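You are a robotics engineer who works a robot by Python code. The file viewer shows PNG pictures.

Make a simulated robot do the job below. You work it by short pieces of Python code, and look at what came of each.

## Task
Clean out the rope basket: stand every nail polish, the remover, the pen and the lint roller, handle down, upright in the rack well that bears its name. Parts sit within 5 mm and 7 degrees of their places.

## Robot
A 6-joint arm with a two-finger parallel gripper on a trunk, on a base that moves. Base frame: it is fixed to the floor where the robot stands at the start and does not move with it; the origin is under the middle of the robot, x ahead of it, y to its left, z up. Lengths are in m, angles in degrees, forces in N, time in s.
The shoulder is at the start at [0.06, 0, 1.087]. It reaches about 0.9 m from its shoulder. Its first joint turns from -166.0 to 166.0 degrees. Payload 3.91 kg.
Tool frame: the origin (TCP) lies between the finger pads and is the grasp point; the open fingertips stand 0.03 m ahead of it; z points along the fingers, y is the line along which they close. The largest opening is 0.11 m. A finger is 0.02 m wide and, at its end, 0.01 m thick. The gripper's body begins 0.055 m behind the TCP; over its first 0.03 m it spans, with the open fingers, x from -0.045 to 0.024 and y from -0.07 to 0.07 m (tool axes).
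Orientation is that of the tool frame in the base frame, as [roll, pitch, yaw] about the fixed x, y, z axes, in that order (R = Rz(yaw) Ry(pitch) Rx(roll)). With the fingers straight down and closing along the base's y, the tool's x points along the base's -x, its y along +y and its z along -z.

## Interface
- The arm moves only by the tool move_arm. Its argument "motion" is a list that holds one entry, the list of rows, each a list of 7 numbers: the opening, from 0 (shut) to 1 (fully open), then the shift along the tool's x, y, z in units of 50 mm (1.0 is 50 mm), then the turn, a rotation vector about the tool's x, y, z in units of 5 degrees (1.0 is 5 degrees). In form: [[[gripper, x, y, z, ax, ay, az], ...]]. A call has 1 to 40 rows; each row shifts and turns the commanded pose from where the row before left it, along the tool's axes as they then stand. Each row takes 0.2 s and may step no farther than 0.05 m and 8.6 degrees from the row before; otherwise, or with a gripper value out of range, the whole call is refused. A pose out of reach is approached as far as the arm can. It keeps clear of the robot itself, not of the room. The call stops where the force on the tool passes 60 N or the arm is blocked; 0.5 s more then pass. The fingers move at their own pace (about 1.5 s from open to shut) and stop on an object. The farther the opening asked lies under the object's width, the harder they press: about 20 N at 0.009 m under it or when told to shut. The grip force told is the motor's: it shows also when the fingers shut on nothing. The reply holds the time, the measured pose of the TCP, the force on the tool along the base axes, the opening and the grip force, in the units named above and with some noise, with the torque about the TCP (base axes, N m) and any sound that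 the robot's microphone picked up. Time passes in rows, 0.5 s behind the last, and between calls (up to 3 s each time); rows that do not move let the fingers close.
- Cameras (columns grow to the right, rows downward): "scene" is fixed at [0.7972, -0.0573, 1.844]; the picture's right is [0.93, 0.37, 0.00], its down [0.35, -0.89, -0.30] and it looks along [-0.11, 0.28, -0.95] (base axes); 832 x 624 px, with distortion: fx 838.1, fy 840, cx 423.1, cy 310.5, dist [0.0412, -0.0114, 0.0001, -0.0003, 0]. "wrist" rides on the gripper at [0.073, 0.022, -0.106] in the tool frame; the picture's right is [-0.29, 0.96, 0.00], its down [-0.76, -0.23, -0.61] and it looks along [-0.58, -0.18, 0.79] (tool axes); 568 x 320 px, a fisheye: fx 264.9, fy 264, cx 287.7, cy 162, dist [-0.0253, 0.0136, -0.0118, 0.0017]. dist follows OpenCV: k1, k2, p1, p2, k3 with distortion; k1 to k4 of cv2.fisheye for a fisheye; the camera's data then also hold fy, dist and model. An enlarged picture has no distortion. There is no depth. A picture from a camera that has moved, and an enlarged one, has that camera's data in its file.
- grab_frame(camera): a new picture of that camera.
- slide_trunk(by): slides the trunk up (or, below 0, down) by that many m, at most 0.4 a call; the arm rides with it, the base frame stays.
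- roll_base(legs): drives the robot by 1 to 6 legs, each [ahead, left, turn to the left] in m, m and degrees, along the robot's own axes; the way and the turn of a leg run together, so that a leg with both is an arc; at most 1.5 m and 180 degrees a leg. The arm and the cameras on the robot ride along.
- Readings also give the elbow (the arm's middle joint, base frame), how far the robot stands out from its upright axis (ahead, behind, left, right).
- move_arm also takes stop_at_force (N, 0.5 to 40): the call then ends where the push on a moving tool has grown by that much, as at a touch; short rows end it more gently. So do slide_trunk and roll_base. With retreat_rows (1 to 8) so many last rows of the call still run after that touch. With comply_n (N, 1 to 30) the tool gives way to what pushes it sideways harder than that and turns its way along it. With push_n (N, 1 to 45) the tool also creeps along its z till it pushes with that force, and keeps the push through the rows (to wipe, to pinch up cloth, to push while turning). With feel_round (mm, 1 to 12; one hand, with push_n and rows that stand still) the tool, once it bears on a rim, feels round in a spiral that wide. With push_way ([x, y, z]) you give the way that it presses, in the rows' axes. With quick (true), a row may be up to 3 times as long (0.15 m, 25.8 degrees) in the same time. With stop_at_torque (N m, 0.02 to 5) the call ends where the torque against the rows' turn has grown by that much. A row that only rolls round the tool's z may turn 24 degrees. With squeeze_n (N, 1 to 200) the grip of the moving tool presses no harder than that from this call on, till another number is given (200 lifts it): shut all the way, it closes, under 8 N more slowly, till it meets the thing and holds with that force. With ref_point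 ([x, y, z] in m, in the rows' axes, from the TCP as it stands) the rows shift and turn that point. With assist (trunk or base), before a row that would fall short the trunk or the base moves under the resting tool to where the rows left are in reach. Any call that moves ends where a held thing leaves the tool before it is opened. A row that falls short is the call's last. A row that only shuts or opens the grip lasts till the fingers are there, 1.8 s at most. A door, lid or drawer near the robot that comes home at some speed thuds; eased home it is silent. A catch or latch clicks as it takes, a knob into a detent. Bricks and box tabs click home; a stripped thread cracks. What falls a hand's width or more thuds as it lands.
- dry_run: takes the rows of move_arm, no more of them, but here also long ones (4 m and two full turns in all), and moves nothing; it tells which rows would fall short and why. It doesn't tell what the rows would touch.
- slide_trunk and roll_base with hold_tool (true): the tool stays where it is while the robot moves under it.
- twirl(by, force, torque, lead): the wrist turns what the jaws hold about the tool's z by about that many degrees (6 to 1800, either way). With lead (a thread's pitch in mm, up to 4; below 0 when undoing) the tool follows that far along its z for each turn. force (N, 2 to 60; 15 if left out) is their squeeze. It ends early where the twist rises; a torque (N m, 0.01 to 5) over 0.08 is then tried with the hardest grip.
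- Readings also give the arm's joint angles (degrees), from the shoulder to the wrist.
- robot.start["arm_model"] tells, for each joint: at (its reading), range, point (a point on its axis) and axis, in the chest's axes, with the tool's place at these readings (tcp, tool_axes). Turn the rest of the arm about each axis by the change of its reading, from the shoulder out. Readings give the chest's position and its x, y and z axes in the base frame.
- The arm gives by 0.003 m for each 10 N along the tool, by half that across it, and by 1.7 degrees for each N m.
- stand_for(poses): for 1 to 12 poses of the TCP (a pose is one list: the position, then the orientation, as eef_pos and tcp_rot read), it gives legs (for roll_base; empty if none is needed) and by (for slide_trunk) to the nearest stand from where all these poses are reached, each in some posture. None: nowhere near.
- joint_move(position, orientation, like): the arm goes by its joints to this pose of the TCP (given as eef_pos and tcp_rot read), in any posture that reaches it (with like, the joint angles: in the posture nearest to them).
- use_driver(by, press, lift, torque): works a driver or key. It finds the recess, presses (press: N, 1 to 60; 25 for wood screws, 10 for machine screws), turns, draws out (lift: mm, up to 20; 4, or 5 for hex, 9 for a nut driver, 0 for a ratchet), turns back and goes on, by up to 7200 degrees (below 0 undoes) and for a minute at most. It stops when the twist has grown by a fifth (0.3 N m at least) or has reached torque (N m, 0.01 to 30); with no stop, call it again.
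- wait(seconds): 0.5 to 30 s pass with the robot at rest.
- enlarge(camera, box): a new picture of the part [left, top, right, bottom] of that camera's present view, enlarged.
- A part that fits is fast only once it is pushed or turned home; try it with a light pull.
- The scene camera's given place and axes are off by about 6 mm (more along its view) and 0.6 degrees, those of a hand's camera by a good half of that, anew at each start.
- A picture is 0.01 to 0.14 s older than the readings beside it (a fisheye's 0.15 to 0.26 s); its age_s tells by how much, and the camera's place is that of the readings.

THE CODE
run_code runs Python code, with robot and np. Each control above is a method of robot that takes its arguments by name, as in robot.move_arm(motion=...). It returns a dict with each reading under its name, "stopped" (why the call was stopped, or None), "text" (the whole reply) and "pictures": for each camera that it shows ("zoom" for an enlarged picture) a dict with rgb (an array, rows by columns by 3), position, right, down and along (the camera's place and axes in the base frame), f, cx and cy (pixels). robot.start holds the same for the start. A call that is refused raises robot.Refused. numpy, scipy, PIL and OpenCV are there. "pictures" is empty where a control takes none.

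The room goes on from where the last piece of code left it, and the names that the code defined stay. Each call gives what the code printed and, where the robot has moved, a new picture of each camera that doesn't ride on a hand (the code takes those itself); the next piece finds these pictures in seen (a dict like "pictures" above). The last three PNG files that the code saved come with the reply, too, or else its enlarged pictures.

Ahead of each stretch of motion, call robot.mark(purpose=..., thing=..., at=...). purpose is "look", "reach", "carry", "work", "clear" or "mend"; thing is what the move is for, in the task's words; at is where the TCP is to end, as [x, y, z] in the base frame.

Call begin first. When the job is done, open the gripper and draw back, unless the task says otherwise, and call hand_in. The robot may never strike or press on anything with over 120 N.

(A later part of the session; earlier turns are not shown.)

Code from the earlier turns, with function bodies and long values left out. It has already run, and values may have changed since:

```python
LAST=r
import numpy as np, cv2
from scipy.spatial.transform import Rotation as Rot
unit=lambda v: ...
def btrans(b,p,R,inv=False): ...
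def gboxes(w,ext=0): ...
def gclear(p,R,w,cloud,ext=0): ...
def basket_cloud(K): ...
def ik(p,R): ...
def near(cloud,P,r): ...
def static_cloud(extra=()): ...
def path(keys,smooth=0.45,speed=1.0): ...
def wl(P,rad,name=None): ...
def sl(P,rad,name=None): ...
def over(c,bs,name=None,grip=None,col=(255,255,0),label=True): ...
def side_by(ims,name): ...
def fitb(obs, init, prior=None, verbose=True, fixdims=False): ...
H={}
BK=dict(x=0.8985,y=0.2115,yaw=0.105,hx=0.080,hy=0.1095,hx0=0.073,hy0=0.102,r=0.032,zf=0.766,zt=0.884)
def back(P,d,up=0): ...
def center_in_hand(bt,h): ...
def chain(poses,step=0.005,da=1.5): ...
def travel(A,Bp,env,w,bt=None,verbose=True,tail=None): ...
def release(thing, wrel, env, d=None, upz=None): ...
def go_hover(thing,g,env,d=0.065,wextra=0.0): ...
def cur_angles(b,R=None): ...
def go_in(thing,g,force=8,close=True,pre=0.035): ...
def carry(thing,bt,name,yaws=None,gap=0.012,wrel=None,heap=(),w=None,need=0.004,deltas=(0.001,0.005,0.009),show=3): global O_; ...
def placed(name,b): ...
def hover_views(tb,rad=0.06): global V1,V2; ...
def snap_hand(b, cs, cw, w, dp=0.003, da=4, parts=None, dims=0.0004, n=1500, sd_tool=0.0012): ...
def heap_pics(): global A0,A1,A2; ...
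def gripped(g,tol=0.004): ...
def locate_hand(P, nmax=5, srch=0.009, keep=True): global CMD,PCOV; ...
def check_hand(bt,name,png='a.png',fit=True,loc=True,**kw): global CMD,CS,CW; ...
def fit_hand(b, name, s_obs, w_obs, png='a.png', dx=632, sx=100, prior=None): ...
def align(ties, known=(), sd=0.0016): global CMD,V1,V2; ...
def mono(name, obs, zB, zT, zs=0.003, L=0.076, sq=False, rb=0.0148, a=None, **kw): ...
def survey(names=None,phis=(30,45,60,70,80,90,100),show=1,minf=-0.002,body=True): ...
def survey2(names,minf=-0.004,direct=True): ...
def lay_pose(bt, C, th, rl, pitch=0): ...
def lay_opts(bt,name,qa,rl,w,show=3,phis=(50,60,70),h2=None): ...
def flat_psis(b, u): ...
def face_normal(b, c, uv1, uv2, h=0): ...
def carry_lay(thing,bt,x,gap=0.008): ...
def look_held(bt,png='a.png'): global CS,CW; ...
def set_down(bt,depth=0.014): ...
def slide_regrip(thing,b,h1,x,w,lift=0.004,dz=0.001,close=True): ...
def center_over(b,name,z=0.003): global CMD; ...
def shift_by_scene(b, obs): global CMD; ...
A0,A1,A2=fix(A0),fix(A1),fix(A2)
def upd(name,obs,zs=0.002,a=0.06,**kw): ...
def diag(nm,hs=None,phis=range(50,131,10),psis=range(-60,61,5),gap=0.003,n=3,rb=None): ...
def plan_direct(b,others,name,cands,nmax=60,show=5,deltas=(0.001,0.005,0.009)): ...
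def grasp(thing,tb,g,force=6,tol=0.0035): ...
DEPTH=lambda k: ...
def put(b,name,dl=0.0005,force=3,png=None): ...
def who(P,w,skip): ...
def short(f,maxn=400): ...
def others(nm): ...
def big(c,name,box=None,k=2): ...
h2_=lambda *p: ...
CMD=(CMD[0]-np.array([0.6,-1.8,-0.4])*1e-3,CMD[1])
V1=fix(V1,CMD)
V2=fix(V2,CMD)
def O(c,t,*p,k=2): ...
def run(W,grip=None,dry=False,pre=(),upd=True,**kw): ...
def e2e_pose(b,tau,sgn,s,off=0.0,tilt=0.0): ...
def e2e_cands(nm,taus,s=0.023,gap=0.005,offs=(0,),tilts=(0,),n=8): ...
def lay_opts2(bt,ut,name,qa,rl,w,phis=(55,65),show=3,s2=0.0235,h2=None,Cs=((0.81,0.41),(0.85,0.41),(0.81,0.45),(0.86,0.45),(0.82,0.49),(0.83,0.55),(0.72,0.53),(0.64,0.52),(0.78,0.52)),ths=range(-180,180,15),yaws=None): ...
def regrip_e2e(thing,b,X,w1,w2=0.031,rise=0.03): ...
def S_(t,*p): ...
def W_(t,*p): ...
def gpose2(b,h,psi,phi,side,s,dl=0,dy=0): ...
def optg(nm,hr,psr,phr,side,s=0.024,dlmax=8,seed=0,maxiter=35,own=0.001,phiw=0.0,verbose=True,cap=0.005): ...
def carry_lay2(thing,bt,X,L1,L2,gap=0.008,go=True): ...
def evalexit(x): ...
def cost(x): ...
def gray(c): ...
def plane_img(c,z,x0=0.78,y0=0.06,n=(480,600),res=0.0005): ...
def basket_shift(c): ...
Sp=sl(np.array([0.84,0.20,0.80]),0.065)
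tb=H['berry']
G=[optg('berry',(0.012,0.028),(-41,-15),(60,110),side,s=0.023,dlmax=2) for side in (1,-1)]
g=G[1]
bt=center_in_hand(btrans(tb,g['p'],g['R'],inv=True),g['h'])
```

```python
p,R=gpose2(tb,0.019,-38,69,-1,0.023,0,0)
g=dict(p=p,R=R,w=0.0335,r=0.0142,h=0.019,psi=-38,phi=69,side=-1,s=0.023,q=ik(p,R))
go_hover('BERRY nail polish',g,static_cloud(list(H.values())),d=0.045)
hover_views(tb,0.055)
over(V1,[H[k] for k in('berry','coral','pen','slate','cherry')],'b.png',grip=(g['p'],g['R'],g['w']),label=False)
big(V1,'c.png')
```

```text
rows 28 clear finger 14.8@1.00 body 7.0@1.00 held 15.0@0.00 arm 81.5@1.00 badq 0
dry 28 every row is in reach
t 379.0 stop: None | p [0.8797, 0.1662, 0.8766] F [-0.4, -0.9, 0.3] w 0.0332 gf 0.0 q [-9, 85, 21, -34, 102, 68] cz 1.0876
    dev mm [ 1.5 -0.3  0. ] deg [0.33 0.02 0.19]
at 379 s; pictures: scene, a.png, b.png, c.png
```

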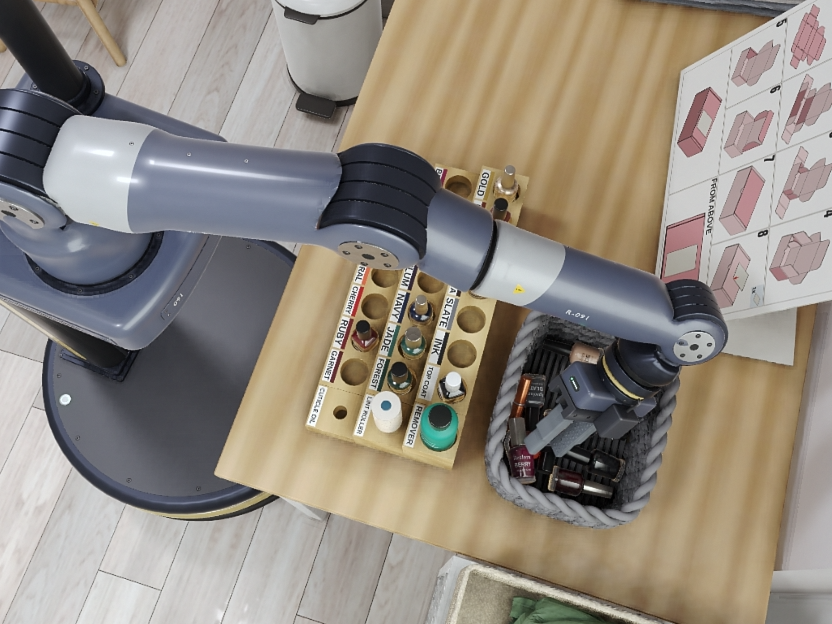

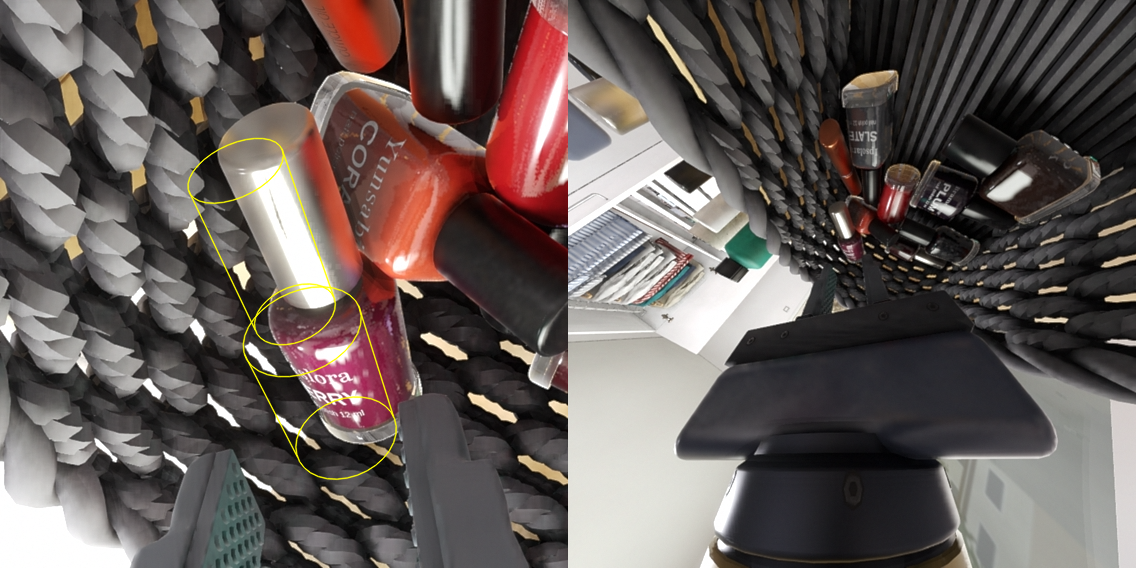

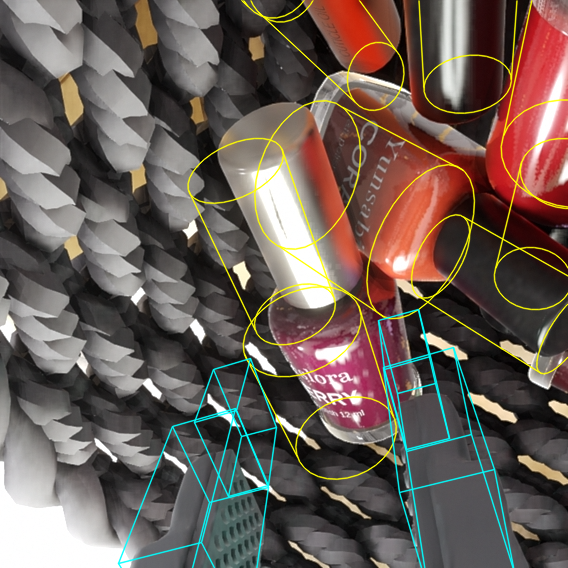

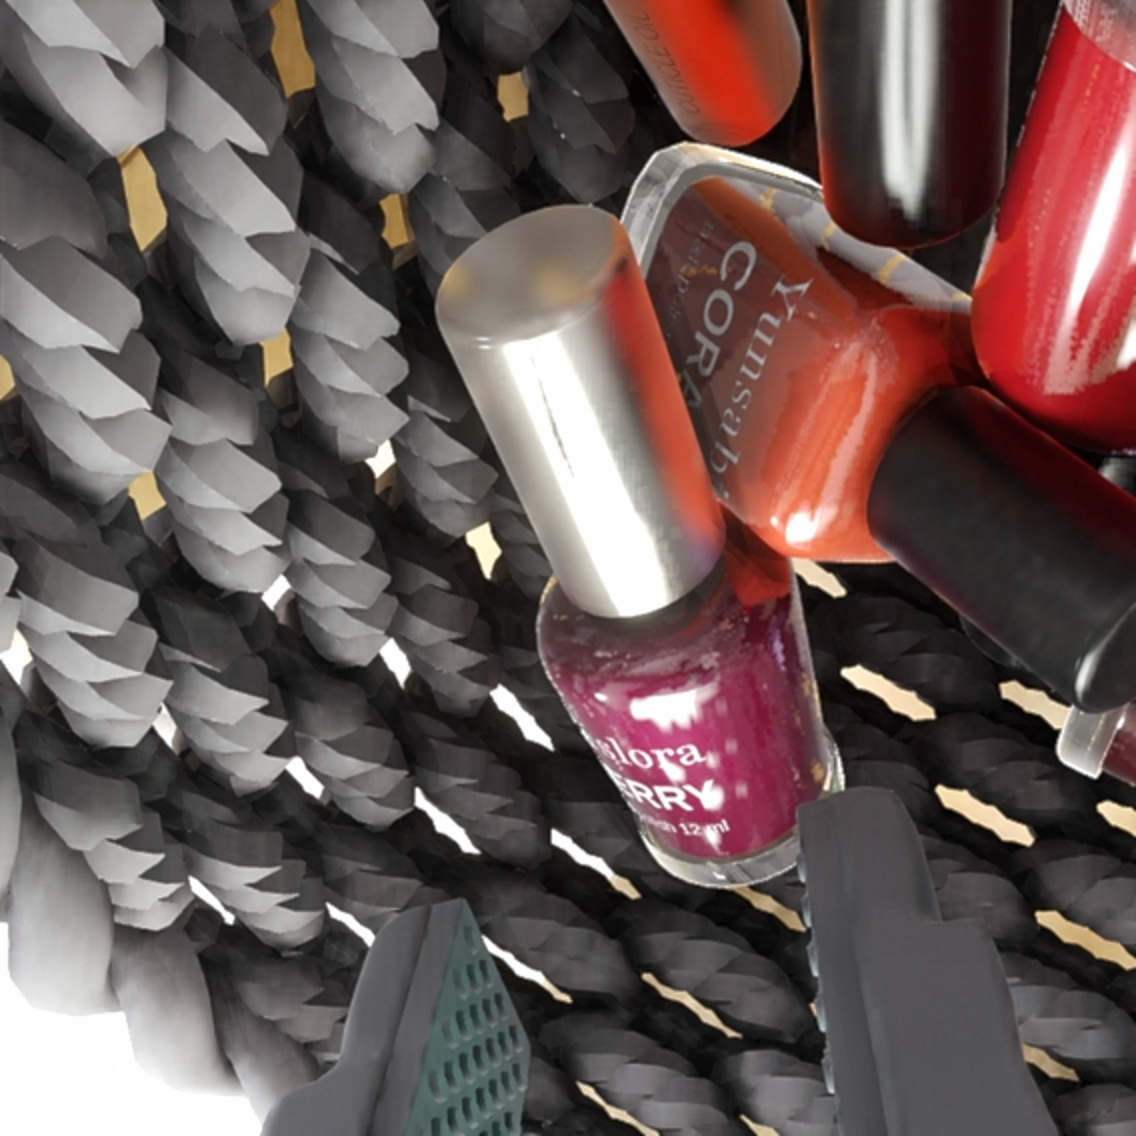

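```python
align([(A2,(91,78),V1,(270,138)),(A2,(408,243),V1,(562,330))])
H['berry']=fitb([(A2,'c1',(42,78),(140,74)),(A2,'c0',(62,254),(162,249)),(A2,'bs',(200,330),(205,420),(42,330),(60,420)),(A2,'b0a',(212,470),(150,490)),
   O(V1,'c1a',(438,300),(630,250),(560,207),(500,345)),O(V1,'cs',(520,490),(700,450)),O(V1,'c0a',(620,617),(715,560)),O(V1,'b0a',(720,887),(650,850),(845,770)),O(V1,'bs',(560,690),(810,650))],H['berry'],dict(L=0.002,a=0.2,B=0.02))
H['coral']=fitb([(A2,'c1',(411,198),(409,289)),(A2,'c0',(241,196),(238,288)),O(V1,'c0',(875,520),(965,388)),O(V1,'cs',(960,610),(1060,690),(1050,435),(1120,485))],H['coral'],dict(L=0.001,a=0.2,B=0.02))
big(V2,'b.png',(230,50,400,300),4)
tb=H['berry']
over(V1,[H[k] for k in('berry','coral','pen','slate','cherry')],'a.png',label=False)
G=[optg('berry',(0.012,0.028),(-41,-15),(60,80),-1,s=0.023,dlmax=2),optg('berry',(0.046,0.07),(-45,0),(45,85),-1,s=0.024,dlmax=3)]
```

```text
hand shift [-0.   2.5  0.5] res [-0.8  0.6] before [-1.9  0.6]
berry B[0.8647 0.1095 0.8152] T[0.8308 0.1787 0.815 ] elev-0 L77.1 rb14.6 hb38.1 rc9.5/9.7 hc43.7 cost 7.1 sdB [0.4 0.3 0.4] sda [0.4 0.5]
coral B[0.8335 0.152  0.7817] T[0.8985 0.1717 0.8113] elev24 L74.1 rb16.2 hb36.0 rc8.7/8.9 hc40.1 cost 4.1 sdB [1.4 1.1 1.5] sda [1.1 1.5]
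berry h17 psi-32 phi80 side-1 dl-0 dy3.0 w39.2 | oth 4.8 wall 2.1 body 15.0 own 2.0 floor 25.5 [ -3.  85.  24. -22.  96.  66.] {'cherry': 5.0, 'coral': 4.8}
berry h49 psi-10 phi85 side-1 dl-1 dy4.9 w27.3 | oth -0.8 wall -0.5 body 5.1 own -0.9 floor 38.1 [ -1.  69.  55. -10.  64.  70.] {'coral': -0.8}
at 379 s; pictures: b.png, a.png
```

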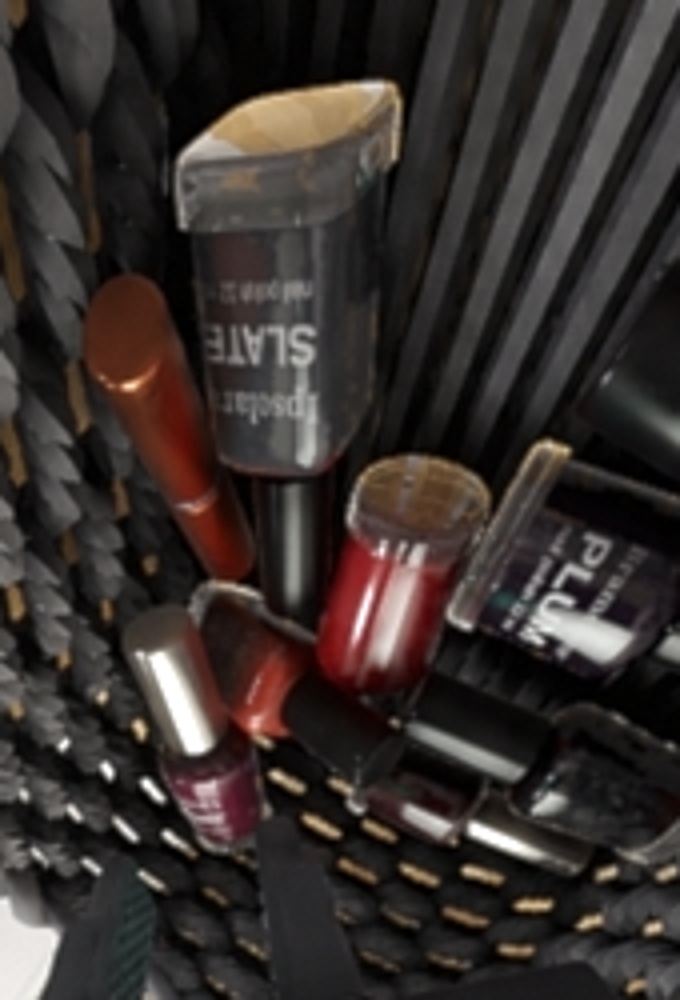

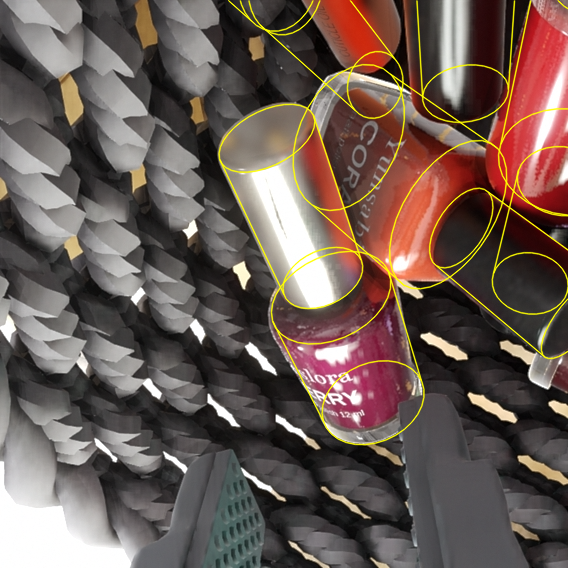

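```python
H['pen']=fitb([(Sp,'c1a',(372,125),(440,137),(400,113),(410,146)),(Sp,'cs',(345,220),(415,225)),(Sp,'c0a',(330,277),(394,295),(360,293)),(Sp,'bs',(305,370),(375,365),(288,440)),
   (V2,'c1',(261.3,133.5)),(V2,'c0',(279,175)),O(V1,'b0a',(700,140),(745,145),(795,85)),O(V1,'bs',(625,35),(790,10))],H['pen'],dict(L=0.015,hb=0.01,a=0.3,hc=0.01,B=0.02))
g=optg('berry',(0.014,0.02),(-38,-28),(72,80),-1,s=0.0235,dlmax=1,own=0.0005)
ok=go_in('BERRY nail polish',g,force=5,close=False)
sh=(g['p']-CMD[0])@g['R'][:,2]; print('short',sh*1e3)
if sh<0.003:
    P=(CMD[0]-g['R'][:,1]*g['dy']*0.6,CMD[1])
    run([P,P],0.0,upd=False)
    bt=center_in_hand(btrans(tb,*CMD,inv=True),g['h'])
    b=look_held(bt)
    XS=lay_opts(bt,'BERRY',ik(*CMD),0.0153,0.04,phis=(45,55,65))
else:
    CS=sl(tb['B'],0.05); CW=wl(tb['B'],0.05); side_by([over(CS,[tb],label=False,grip=(CMD[0],CMD[1],LAST['width']))[:,100:732],over(CW,[tb],label=False)],'a.png')
```

```text
pen B[0.8339 0.1595 0.7674] T[0.8247 0.2323 0.8144] elev33 L87.1 rb7.1 hb52.0 rc6.9/7.6 hc52.3 cost 21.0 sdB [0.6 1.8 2. ] sda [0.5 1. ]
berry h17 psi-31 phi80 side-1 dl-0 dy1.6 w36.0 | oth 4.9 wall 2.3 body 15.0 own 1.8 floor 27.7 [ -3.  84.  27. -22.  94.  67.] {'coral': 4.9}
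t 382.6 stop: stopped in row 16: the force on the tool changed by as much as was asked; the commanded pose now lies on the row's line, as far along as the tool got | p [0.8705, 0.1369, 0.8428] F [0.6, 0.6, 0.1] w 0.0361 gf 0.2 q [-3, 84, 26, -22, 95, 67] cz 1.0875
    stopped in row 16: the force on the tool changed by as much as was asked; the commanded pose now lies on the row's line, as far along as the tool got
   !! dev mm [3.3 2.2 7.9] deg [-0.15 -0.26 -0.04]
short 8.725611657815444
at 383 s; pictures: scene, a.png
```

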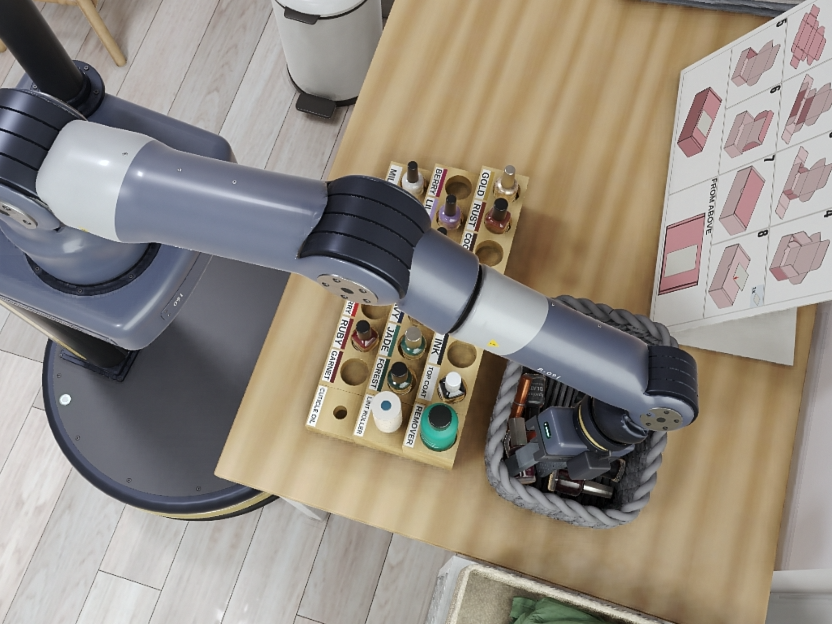

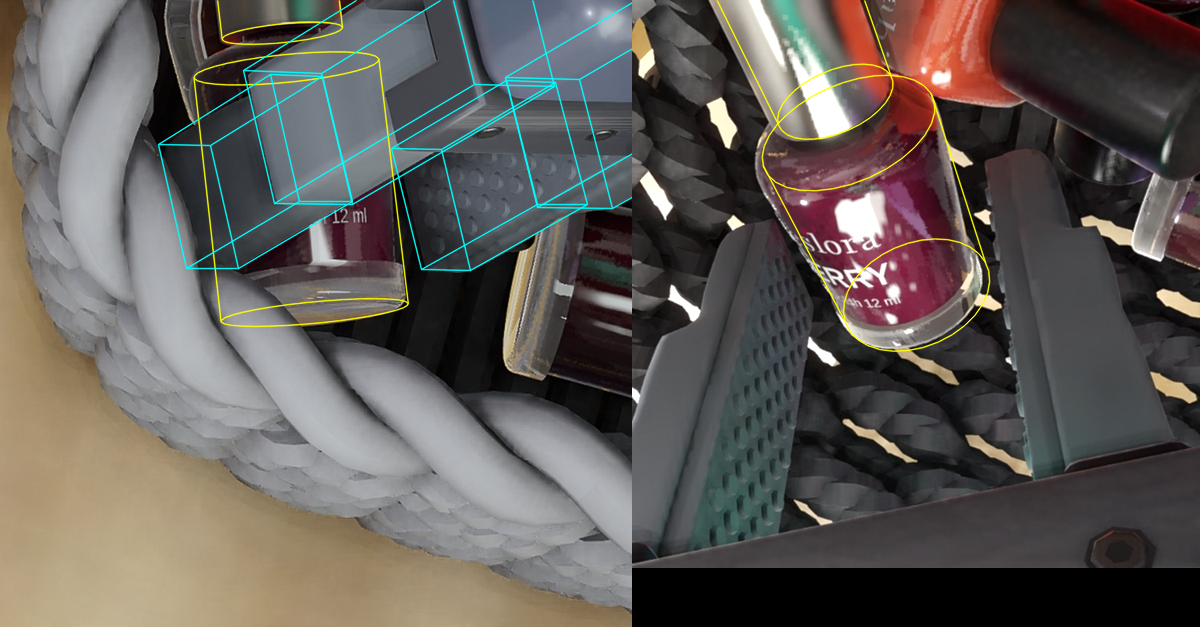

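```python
print(LAST['text'][:900])
print(who(CMD,LAST['width'],'xx'))
b3=fitb([(A2,'c1',(42,78),(140,74)),(A2,'c0',(62,254),(162,249)),S_('c0',(219,38),(342,25)),S_('b0a',(406,300),(330,320)),S_('bs',(400,240)),W_('cs',(735,40),(880,30)),W_('c0a',(825,139),(780,118),(892,85)),W_('bs',(775,210),(820,280),(960,190)),W_('b0a',(900,350),(850,330),(985,285))],tb,dict(L=0.001,a=0.1,B=0.01))
print(np.round((b3['B']-tb['B'])*1e3,1))
CS2=sl(np.array([0.845,0.125,0.83]),0.03); CW2=wl(np.array([0.842,0.125,0.825]),0.028)
side_by([CS2['rgb'][:,100:732],CW2['rgb']],'a.png')
```

```text
clock: 382.6
eef_pos: [0.8705, 0.1369, 0.8428]
tcp_rot: [-148.4, 9.5, 121.4]
contact_force: [0.6, 0.6, 0.1]
torque: [0.04, 0.04, -0.01]
width: 0.0361
gripper_force: 0.2
joint angles: [-3.2, 83.7, 0.0, 26.0, -22.1, 95.0, 67.0]
elbow: [0.6384, 0.201, 1.156]
joints allow a turn about the tool's z of: [100.0, -240.0]
trunk travel left (down, up): [-0.527, 0.063]
robot x, y, heading: [0.2254, 0.1866, -0.5]
stands out: [0.782, 0.296, 0.296, 0.296]
chest position: [0.2239, 0.1858, 1.0875]
chest axes: [[1.0, -0.0071, -0.0015], [0.0071, 1.0, -0.0006], [0.0015, 0.0005, 1.0]]
stopped in row 16: the force on the tool changed by as much as was asked; the commanded pose now lies on the row's line, as far along as the tool got
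({'berry': 2.7, 'coral': 7.1}, array([ 3.6, 15. ]))
berry B[0.8644 0.1097 0.8156] T[0.8306 0.1791 0.8149] elev-1 L77.1 rb14.5 hb38.1 rc9.6/9.5 hc43.0 cost 5.7 sdB [0.4 0.3 0.5] sda [0.4 0.8]
[-0.3  0.2  0.4]
at 383 s; pictures: a.png
```

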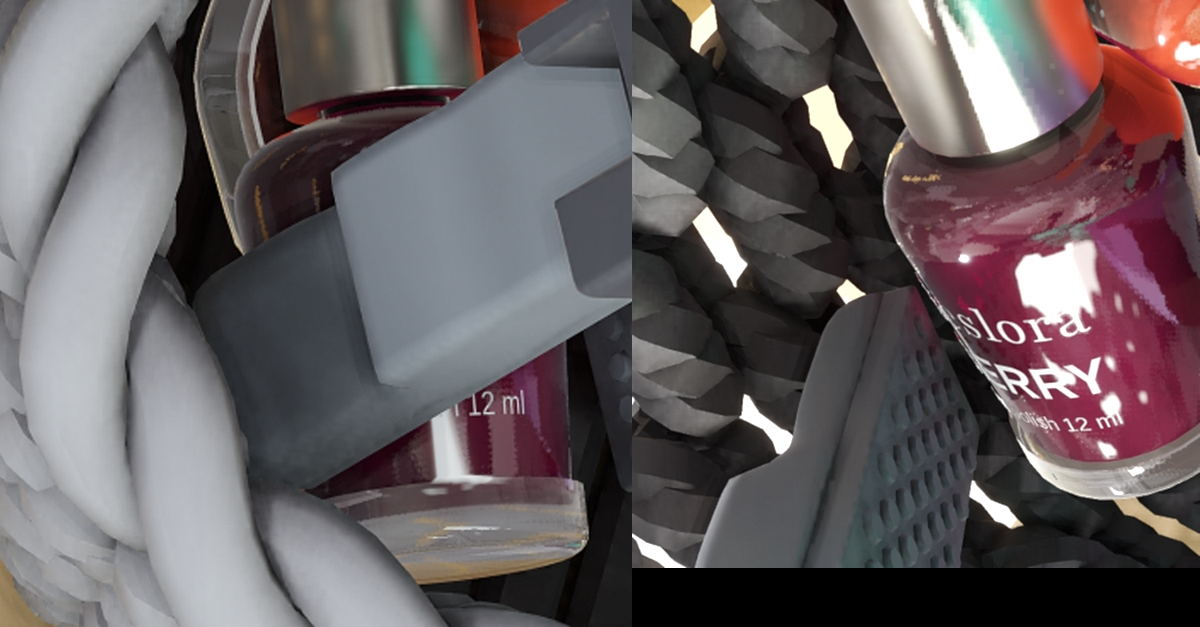

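```python
tb=b3; H['berry']=b3
res=[]
for h in (0.02,0.024,0.028,0.032):
  for psi in (-22,-27,-32,-37,-42):
    for phi in (70,76,82,90):
      for s in (0.0235,0.025):
        p,R=gpose2(tb,h,psi,phi,-1,s,0,0.001); q=ik(p,R)
        if q is None or q[4]>108 or q[2]<10: continue
        d,c=who((p,R),0.0335,'xx')
        res.append((c[0],c[1],h,psi,phi,s,d,np.round(q[[2,4]])))
res.sort(key=lambda x:-min(x[0],min([v for k,v in x[6].items() if k!='berry'],default=9)+3.5))
for x in res[:12]: print(x)
```

```text
(np.float64(4.2), np.float64(9.6), 0.02, -37, 70, 0.025, {'berry': 1.2, 'coral': 0.9}, array([27., 95.]))
(np.float64(3.8), np.float64(15.0), 0.02, -37, 76, 0.025, {'berry': 1.2, 'coral': 1.0}, array([ 21., 100.]))
(np.float64(3.6), np.float64(8.8), 0.02, -42, 70, 0.0235, {'berry': 1.3, 'coral': -0.4}, array([ 19., 103.]))
(np.float64(3.8), np.float64(8.0), 0.02, -42, 70, 0.025, {'berry': 1.3, 'coral': -0.4}, array([ 18., 103.]))
(np.float64(3.0), np.float64(12.3), 0.02, -37, 82, 0.025, {'berry': 1.2, 'coral': 1.0}, array([ 14., 106.]))
(np.float64(2.9), np.float64(12.7), 0.02, -32, 90, 0.025, {'berry': 1.2, 'coral': 0.7}, array([ 15., 104.]))
(np.float64(2.8), np.float64(10.3), 0.02, -37, 70, 0.0235, {'berry': 1.2, 'coral': 0.9}, array([28., 95.]))
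(np.float64(2.7), np.float64(15.0), 0.02, -32, 76, 0.025, {'berry': 1.2, 'coral': 1.5}, array([30., 92.]))
(np.float64(2.7), np.float64(15.0), 0.02, -32, 82, 0.025, {'berry': 1.2, 'coral': 1.2}, array([24., 97.]))
(np.float64(2.7), np.float64(15.0), 0.02, -37, 76, 0.0235, {'berry': 1.2, 'coral': 1.0}, array([ 21., 100.]))
(np.float64(2.5), np.float64(15.0), 0.02, -32, 82, 0.0235, {'berry': 1.2, 'coral': 1.2}, array([25., 97.]))
(np.float64(2.5), np.float64(11.8), 0.02, -32, 90, 0.0235, {'berry': 1.2, 'coral': 0.6}, array([ 16., 104.]))
at 383 s; pictures: none, as the robot has not moved
```

```python
bk=basket_cloud(BK).astype('f4')
def closest(P,w,cl):
    d=np.array([gclear(P[0],P[1],w,c_[None])[0] for c_ in near(cl,P[0],0.06)]); pts=near(cl,P[0],0.06); i=d.argmin()
    return round(d[i]*1e3,1),np.round(pts[i],3),np.round((pts[i]-P[0])@P[1]*1e3,1)
for d in (-0.004,0,0.003,0.006,0.009):
    print(d,closest((CMD[0]+CMD[1][:,2]*d,CMD[1]),0.036,bk))
print(np.round(CMD[1],2)); print(np.round(btrans(tb,*CMD,inv=True)['B']*1e3,1),np.round(btrans(tb,*CMD,inv=True)['a'],2))
print(gboxes(0.036))
```

```text
-0.004 (np.float64(5.2), array([0.842, 0.103, 0.835], dtype=float32), array([-12.4, -30.7,  33.7]))
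0 (np.float64(3.6), array([0.842, 0.103, 0.835], dtype=float32), array([-12.4, -30.7,  29.7]))
0.003 (np.float64(2.7), array([0.843, 0.103, 0.828], dtype=float32), array([-11.2, -26.9,  32.4]))
0.006 (np.float64(1.2), array([0.843, 0.103, 0.828], dtype=float32), array([-11.2, -26.9,  29.4]))
0.009 (np.float64(1.2), array([0.843, 0.103, 0.828], dtype=float32), array([-11.2, -26.9,  26.4]))
[[-0.51  0.77 -0.37]
 [ 0.84  0.37 -0.39]
 [-0.16 -0.52 -0.84]]
[-14.8  -1.2  35. ] [ 0.98  0.   -0.18]
(array([[ 0.    ,  0.023 ,  0.015 ],
       [ 0.    , -0.023 ,  0.015 ],
       [ 0.    ,  0.0255, -0.025 ],
       [ 0.    , -0.0255, -0.025 ],
       [ 0.    ,  0.    , -0.0595],
       [ 0.    ,  0.    , -0.081 ],
       [-0.033 ,  0.    , -0.0885],
       [ 0.    ,  0.    , -0.1835],
       [ 0.    ,  0.    , -0.1835],
       [ 0.    ,  0.    , -0.1835],
       [ 0.0775,  0.0225, -0.1145],
       [ 0.055 ,  0.02  , -0.1275]], dtype=float32), array([[0.01  , 0.005 , 0.015 ],
       [0.01  , 0.005 , 0.015 ],
       [0.0105, 0.0075, 0.025 ],
       [0.0105, 0.0075, 0.025 ],
       [0.021 , 0.034 , 0.0105],
       [0.025 , 0.057 , 0.026 ],
       [0.013 , 0.018 , 0.0185],
       [0.045 , 0.025 , 0.0765],
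       [0.025 , 0.045 , 0.0765],
       [0.036 , 0.036 , 0.0765],
       [0.0225, 0.0245, 0.0225],
       [0.025 , 0.02  , 0.0175]], dtype=float32))
at 383 s; pictures: none, as the robot has not moved
```

```python
R=CMD[1]; P0=(CMD[0]+R@np.array([0.004,0.0008,0.0]),R); P=(CMD[0]+R@np.array([0.004,0.0008,0.0068]),R)
print(who(P,0.0335,'xx'),closest(P,0.0335,bk))
robot.mark(purpose='reach',thing='BERRY nail polish',at=P[0].tolist())
ok=run(chain([P0,P],0.003),0.0335/0.11,stop_at_force=5,upd=False)
sh=(P[0]-CMD[0])@R[:,2]; print('short',sh*1e3,LAST['width'])
CS=sl(tb['B']+tb['a']*0.02,0.045); CW=wl(tb['B']+tb['a']*0.02,0.045); side_by([over(CS,[tb],label=False,grip=(CMD[0],CMD[1],LAST['width']))[:,100:732],over(CW,[tb],label=False)],'a.png')
```

```text
({'berry': 0.3, 'coral': 2.3}, array([ 3.3, 15. ])) (np.float64(3.3), array([0.827, 0.122, 0.821], dtype=float32), array([ 10. , -28.7,  32.6]))
t 384.5 stop: stopped in row 5: the force on the tool changed by as much as was asked; the commanded pose now lies on the row's line, as far along as the tool got | p [0.8689, 0.1384, 0.8368] F [0.7, -0.6, 0.7] w 0.0337 gf 0.1 q [-3, 84, 27, -22, 94, 68] cz 1.0875
    stopped in row 5: the force on the tool changed by as much as was asked; the commanded pose now lies on the row's line, as far along as the tool got
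   !! dev mm [2.5 0.3 1.6] deg [-0.02 -0.01  0.  ]
short 2.363732738830809 0.0337
at 384 s; pictures: scene, a.png
```

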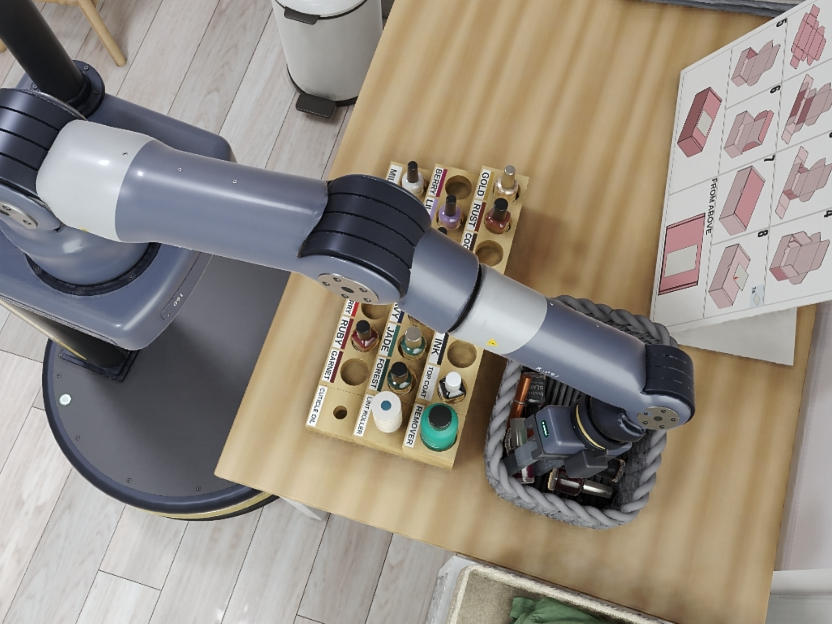

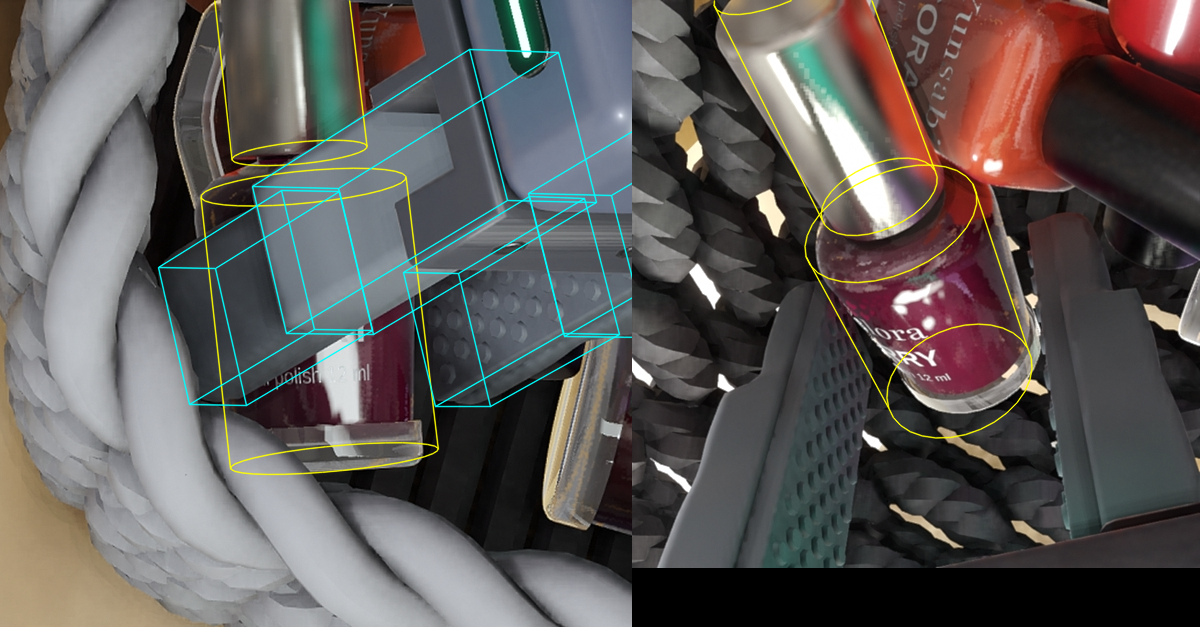

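```python
b3=fitb([S_('c0',(226,157),(362,143)),S_('cs',(220,60),(355,50)),S_('b0a',(423,460),(330,472)),S_('bs',(414,340),(415,405)),W_('cs',(735,80),(795,195),(878,15),(936,155)),W_('c0a',(870,239),(940,205)),W_('bs',(822,278),(880,368),(1000,230),(1025,310)),W_('b0a',(960,413),(1034,348),(908,393))],tb,dict(L=0.0005,a=0.4,B=0.02,rb=0.0003,rc=0.0003,rc2=0.0003,hc=0.001))
tb=b3; H['berry']=b3
side_by([over(CS,[tb],label=False)[:,100:732],over(CW,[tb],label=False)],'a.png')
print(np.round(btrans(tb,*CMD,inv=True)['B']*1e3,1),np.round(btrans(tb,*CMD,inv=True)['a'],2))
Sp=sl(np.array([0.85,0.16,0.80]),0.06,'b.png')
print(basket_shift(sl(np.array([0.8995,0.2115,0.885]),0.16)))
```

```text
berry B[0.8627 0.1087 0.8096] T[0.8316 0.1788 0.8177] elev6 L77.1 rb14.6 hb38.1 rc9.9/9.9 hc42.8 cost 17.8 sdB [0.5 0.6 0.6] sda [0.6 0.9]
[-16.5  -1.7  36.6] [ 0.96 -0.03 -0.29]
(0.6041773979828197, array([-0.0016, -0.0012]), np.float32(-0.019265063))
at 384 s; pictures: a.png, b.png
```

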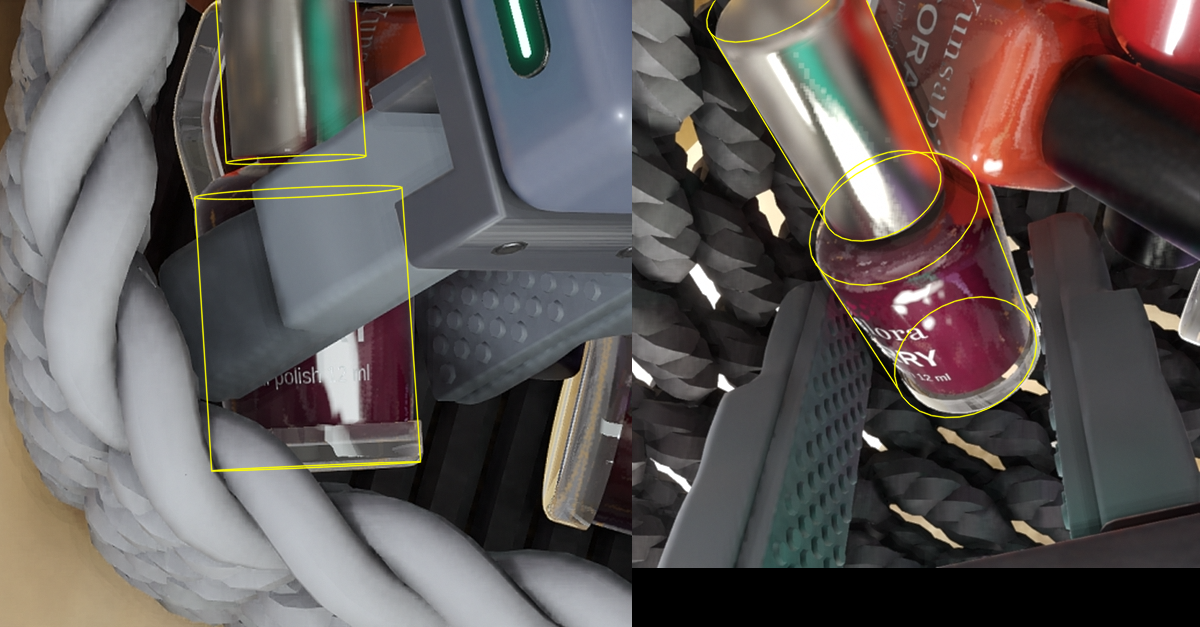

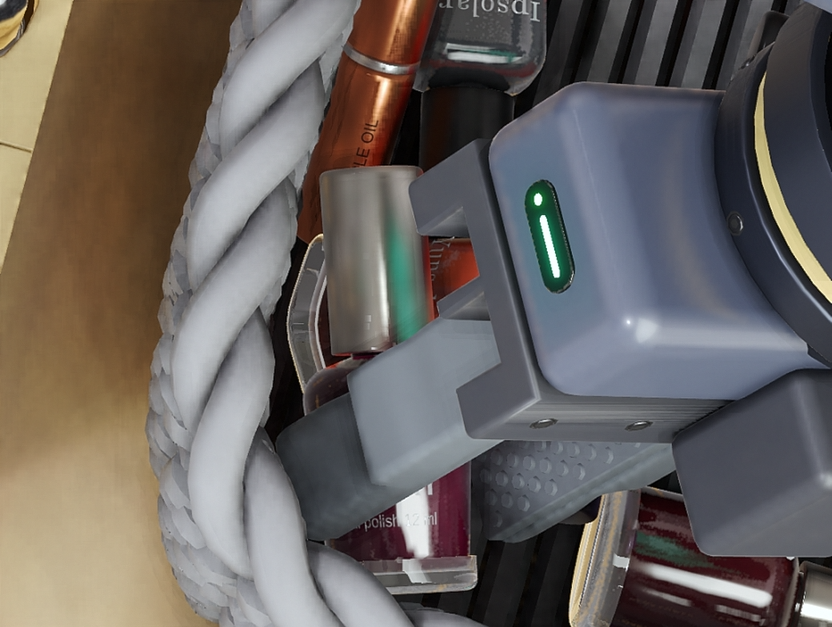

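```python
BK.update(x=0.8995-0.0016,y=0.2115-0.0012,yaw=0.105-0.019)
run([CMD],0.0,upd=False)
w0=LAST['width']
bt=center_in_hand(btrans(tb,*CMD,inv=True),0.022)
if 0.025<w0<0.033:
    P=(CMD[0]+np.array([0.010,0.008,0.022]),CMD[1]); print(np.round(ik(*P)))
    robot.mark(purpose='carry',thing='BERRY nail polish',at=[0.86,0.45,0.80])
    W,Q=path([CMD,P+('l',)],speed=0.5)
    run(W+[W[-1]],upd=False)
b=look_held(bt)
```

```text
t 385.0 stop: None | p [0.8687, 0.1383, 0.8366] F [0.0, -0.6, 1.1] w 0.0298 gf 20.5 q [-3, 84, 27, -22, 94, 67] cz 1.0876
    mean force: [-0.65, -0.72, 1.2]
    dev mm [-0.2 -0.1 -0.2] deg [-0.02  0.18 -0.  ]
[ -4.  84.  22. -22.  99.  66.]
t 386.0 stop: None | p [0.8786, 0.1467, 0.8569] F [0.3, -0.2, -0.9] w 0.0298 gf 19.8 q [-4, 84, 22, -22, 98, 66] cz 1.0875
    dev mm [-0.4  0.4 -1.8] deg [-0.04  0.09 -0.04]
at 386 s; pictures: scene, a.png
```

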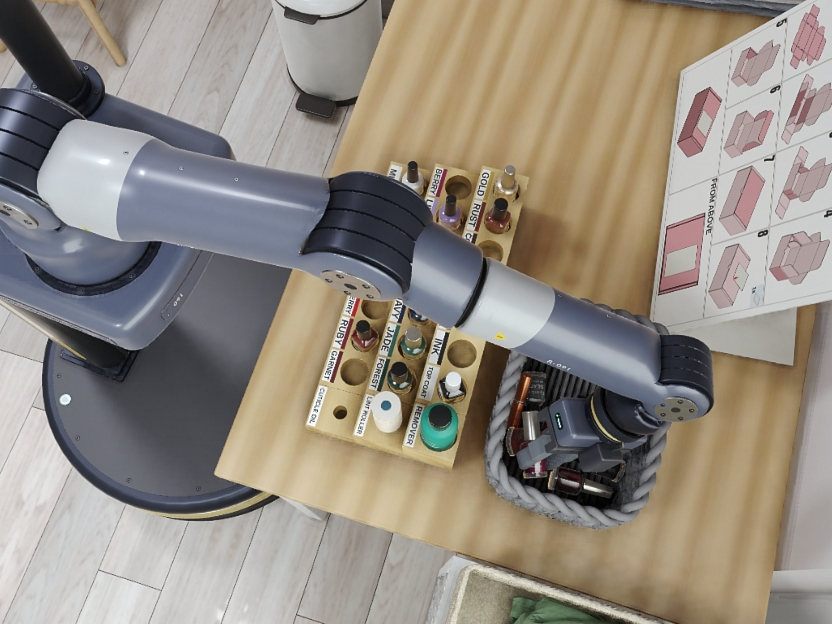

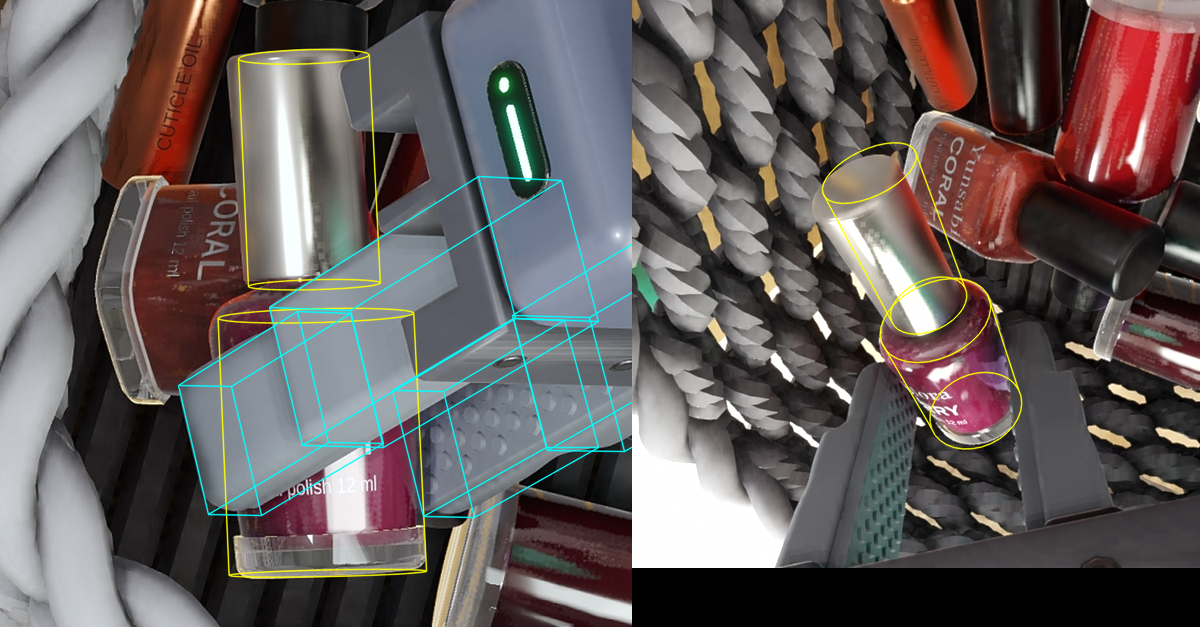

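```python
b=fitb([S_('c1',(229,62),(362,56)),S_('cs',(240,260),(366,230)),S_('b0',(236,572),(425,570)),W_('c1a',(814,205),(900,160),(850,162),(860,203)),W_('c0a',(925,333),(965,295)),W_('b0a',(975,445),(1012,418),(938,432)),W_('bs',(882,345))],b,dict(L=0.0005,a=0.1,B=0.004,rb=0.0005,rc=0.0003,rc2=0.0003,hc=0.001))
bt=btrans(b,*CMD,inv=True); print(np.round(bt['B']*1e3,1),np.round(bt['a'],2))
H.pop('berry')
XS=lay_opts(bt,'BERRY',ik(*CMD),0.0153,0.04,phis=(45,55,65))
X=XS[0]
L1=(CMD[0]+np.array([0.005,0.01,0.03]),CMD[1]); 
L2=(CMD[0]+np.array([0.0,0.04,0.085]),Rot.from_rotvec([0,np.radians(-12),0]).as_matrix()@CMD[1]); print(np.round(ik(*L1)),np.round(ik(*L2)))
if carry_lay2('BERRY nail polish',bt,X,L1,L2):
    b=look_held(bt); heap_pics()
```

```text
berry B[0.8742 0.1175 0.83  ] T[0.8429 0.187  0.8393] elev7 L76.8 rb14.0 hb38.1 rc9.9/9.8 hc42.6 cost 7.6 sdB [0.4 0.5 0.6] sda [0.5 0.6]
[-16.4   0.6  37.1] [ 0.95 -0.04 -0.3 ]
lay 12.2 (0.86, 0.45) 120 [-31.  79.  39. -20.  64. 102.] phi2 65 [-38.  82.  37. -27.  67. 109.] yaw0 dl1 df15.0 db15.0 wd0.31 q[-58, 59, 114, -119, 62, -6] sc12.5
lay 12.0 (0.82, 0.49) 135 [-36.  75.  49. -21.  56.  95.] phi2 65 [-43.  76.  51. -31.  56. 106.] yaw0 dl1 df15.0 db15.0 wd0.31 q[-58, 59, 114, -119, 62, -6] sc12.5
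lay 12.0 (0.85, 0.4) 105 [-27.  77.  44. -19.  65. 114.] phi2 65 [-34.  82.  37. -25.  71. 119.] yaw0 dl1 df15.0 db15.0 wd0.31 q[-58, 59, 114, -119, 62, -6] sc12.5
[ -5.  83.  19. -22. 102.  65.] [ -8.  68.  38. -21.  89.  74.]
rows 13 0.06 j clear finger 15.0@0.00 body 15.0@0.00 held 13.0@0.00 arm 89.0@0.00 badq 0
dry 13 every row is in reach
t 389.7 stop: None | p [0.8573, 0.4585, 0.8129] F [0.0, -0.2, 0.3] w 0.0298 gf 19.5 q [-31, 78, 39, -19, 65, 102] cz 1.0858
    dev mm [-0.3  1.  -0.1] deg [ 0.03  0.34 -0.06]
at 390 s; pictures: scene, a.png, b.png, c.png
```

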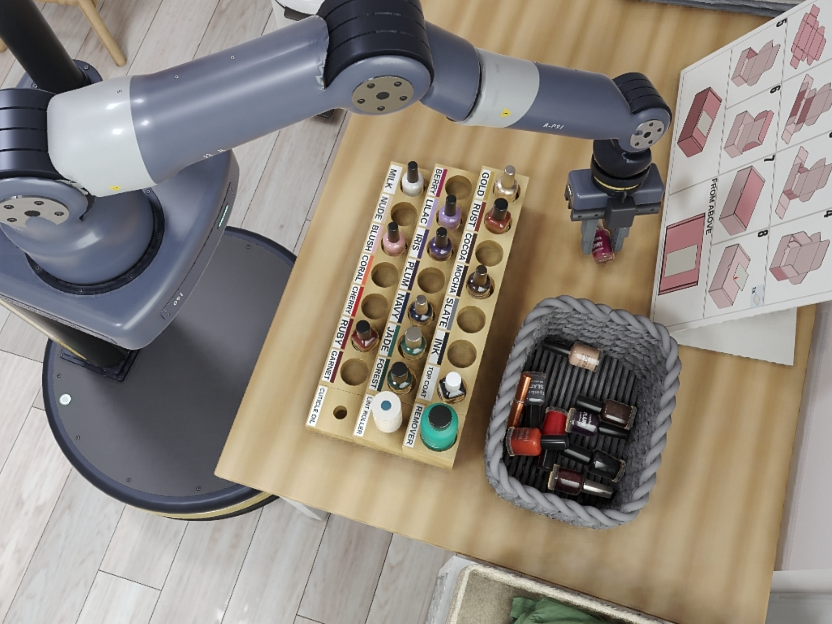

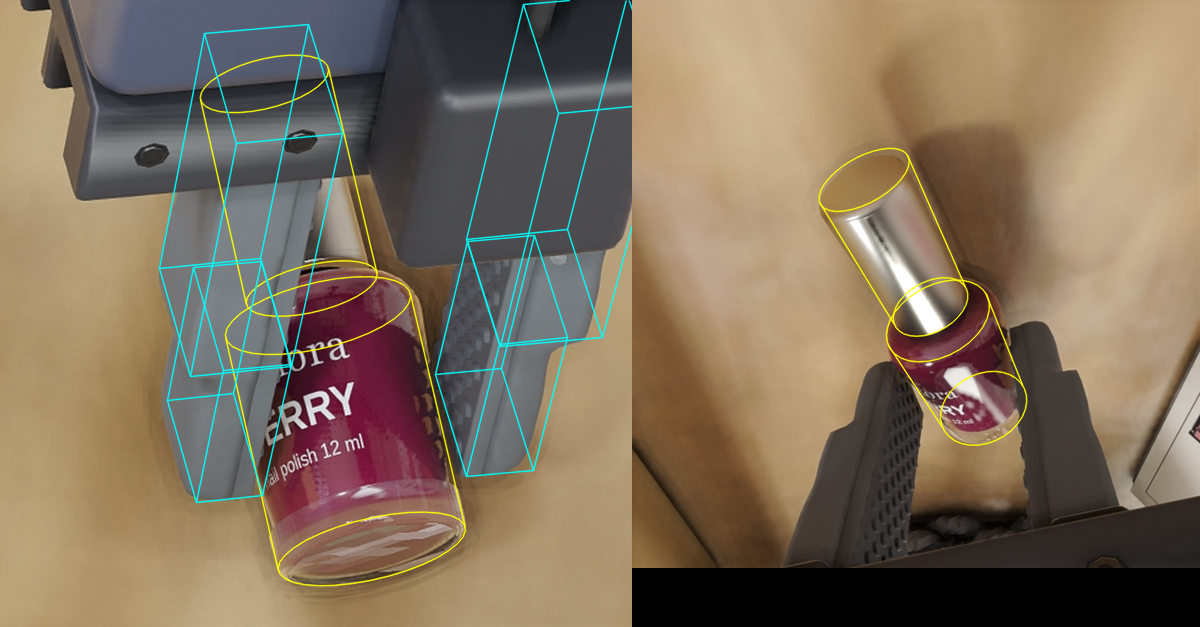

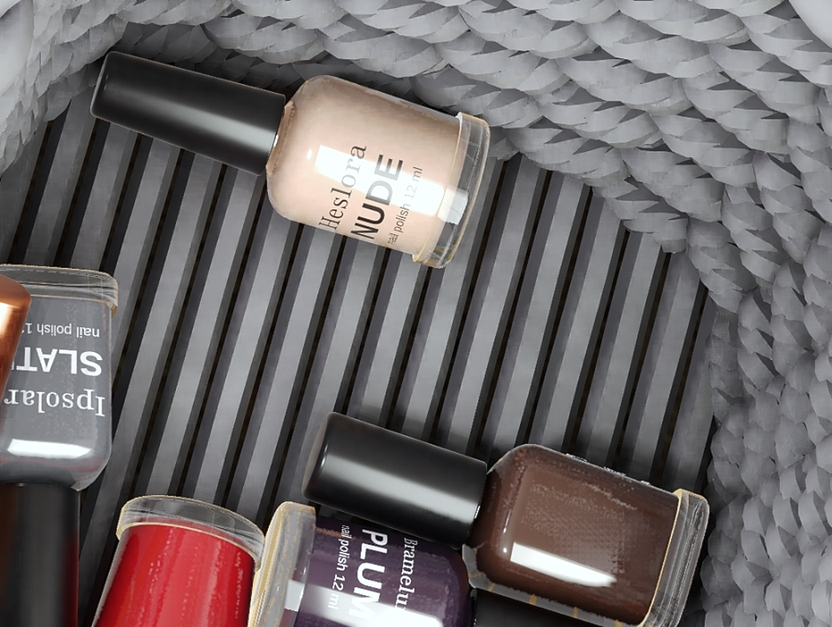

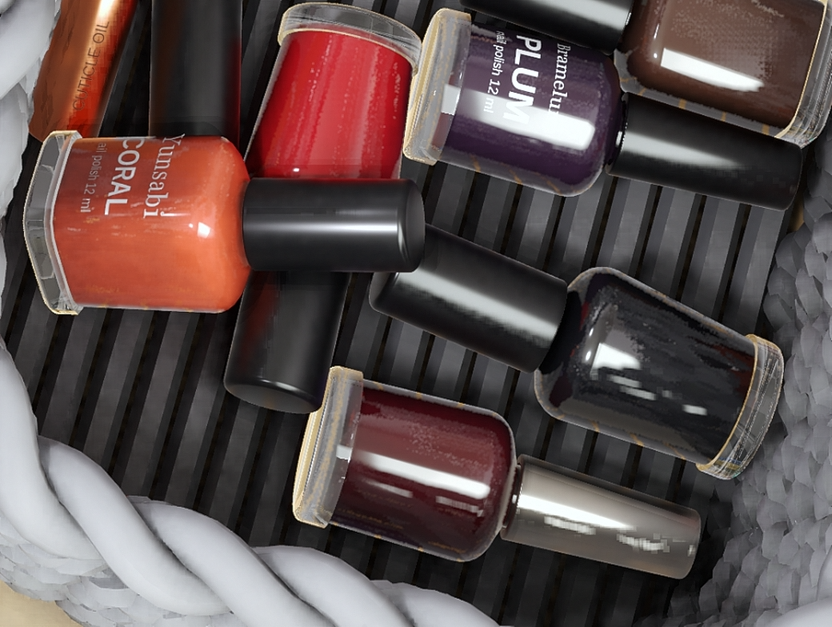

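```python
b=set_down(bt)
a=b['a'].copy(); a[2]=0; b=dict(b,a=unit(a))
ok,b=slide_regrip('BERRY nail polish',b,0.02,X,0.038)
M=b['B']+b['a']*0.04
CS=sl(M,0.048); CW=wl(M,0.058)
side_by([over(CS,[b],label=False,grip=(CMD[0],CMD[1],0.038))[:,100:732],over(CW,[b],label=False)],'a.png')
```

```text
t 391.1 stop: stopped in row 5: the force on the tool changed by as much as was asked; the commanded pose now lies on the row's line, as far along as the tool got | p [0.8561, 0.4584, 0.8046] F [0.8, -0.2, 0.4] w 0.0298 gf 20.0 q [-31, 79, 39, -19, 65, 102] cz 1.0857
    stopped in row 5: the force on the tool changed by as much as was asked; the commanded pose now lies on the row's line, as far along as the tool got
   !! dev mm [-0.   0.2  6.2] deg [-0.05  0.04  0.01]
axis over table 15.366656819906787 15.53510416259163 tips 14.028204389439637
clear finger 15.0@0.00 body 15.0@0.00 held 15.0@0.00 arm 85.8@0.87 badq 0
lowest tip 5.343166546179759 start 14.009028562123035
dry 3 every row is in reach
t 392.6 stop: None | p [0.8314, 0.498, 0.7968] F [-0.5, -0.2, 0.9] w 0.0377 gf 0.1 q [-38, 81, 38, -27, 67, 110] cz 1.0858
    dev mm [-1.4 -0.1  0.9] deg [ 0.02 -0.13  0.12]
at 393 s; pictures: scene, a.png
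```

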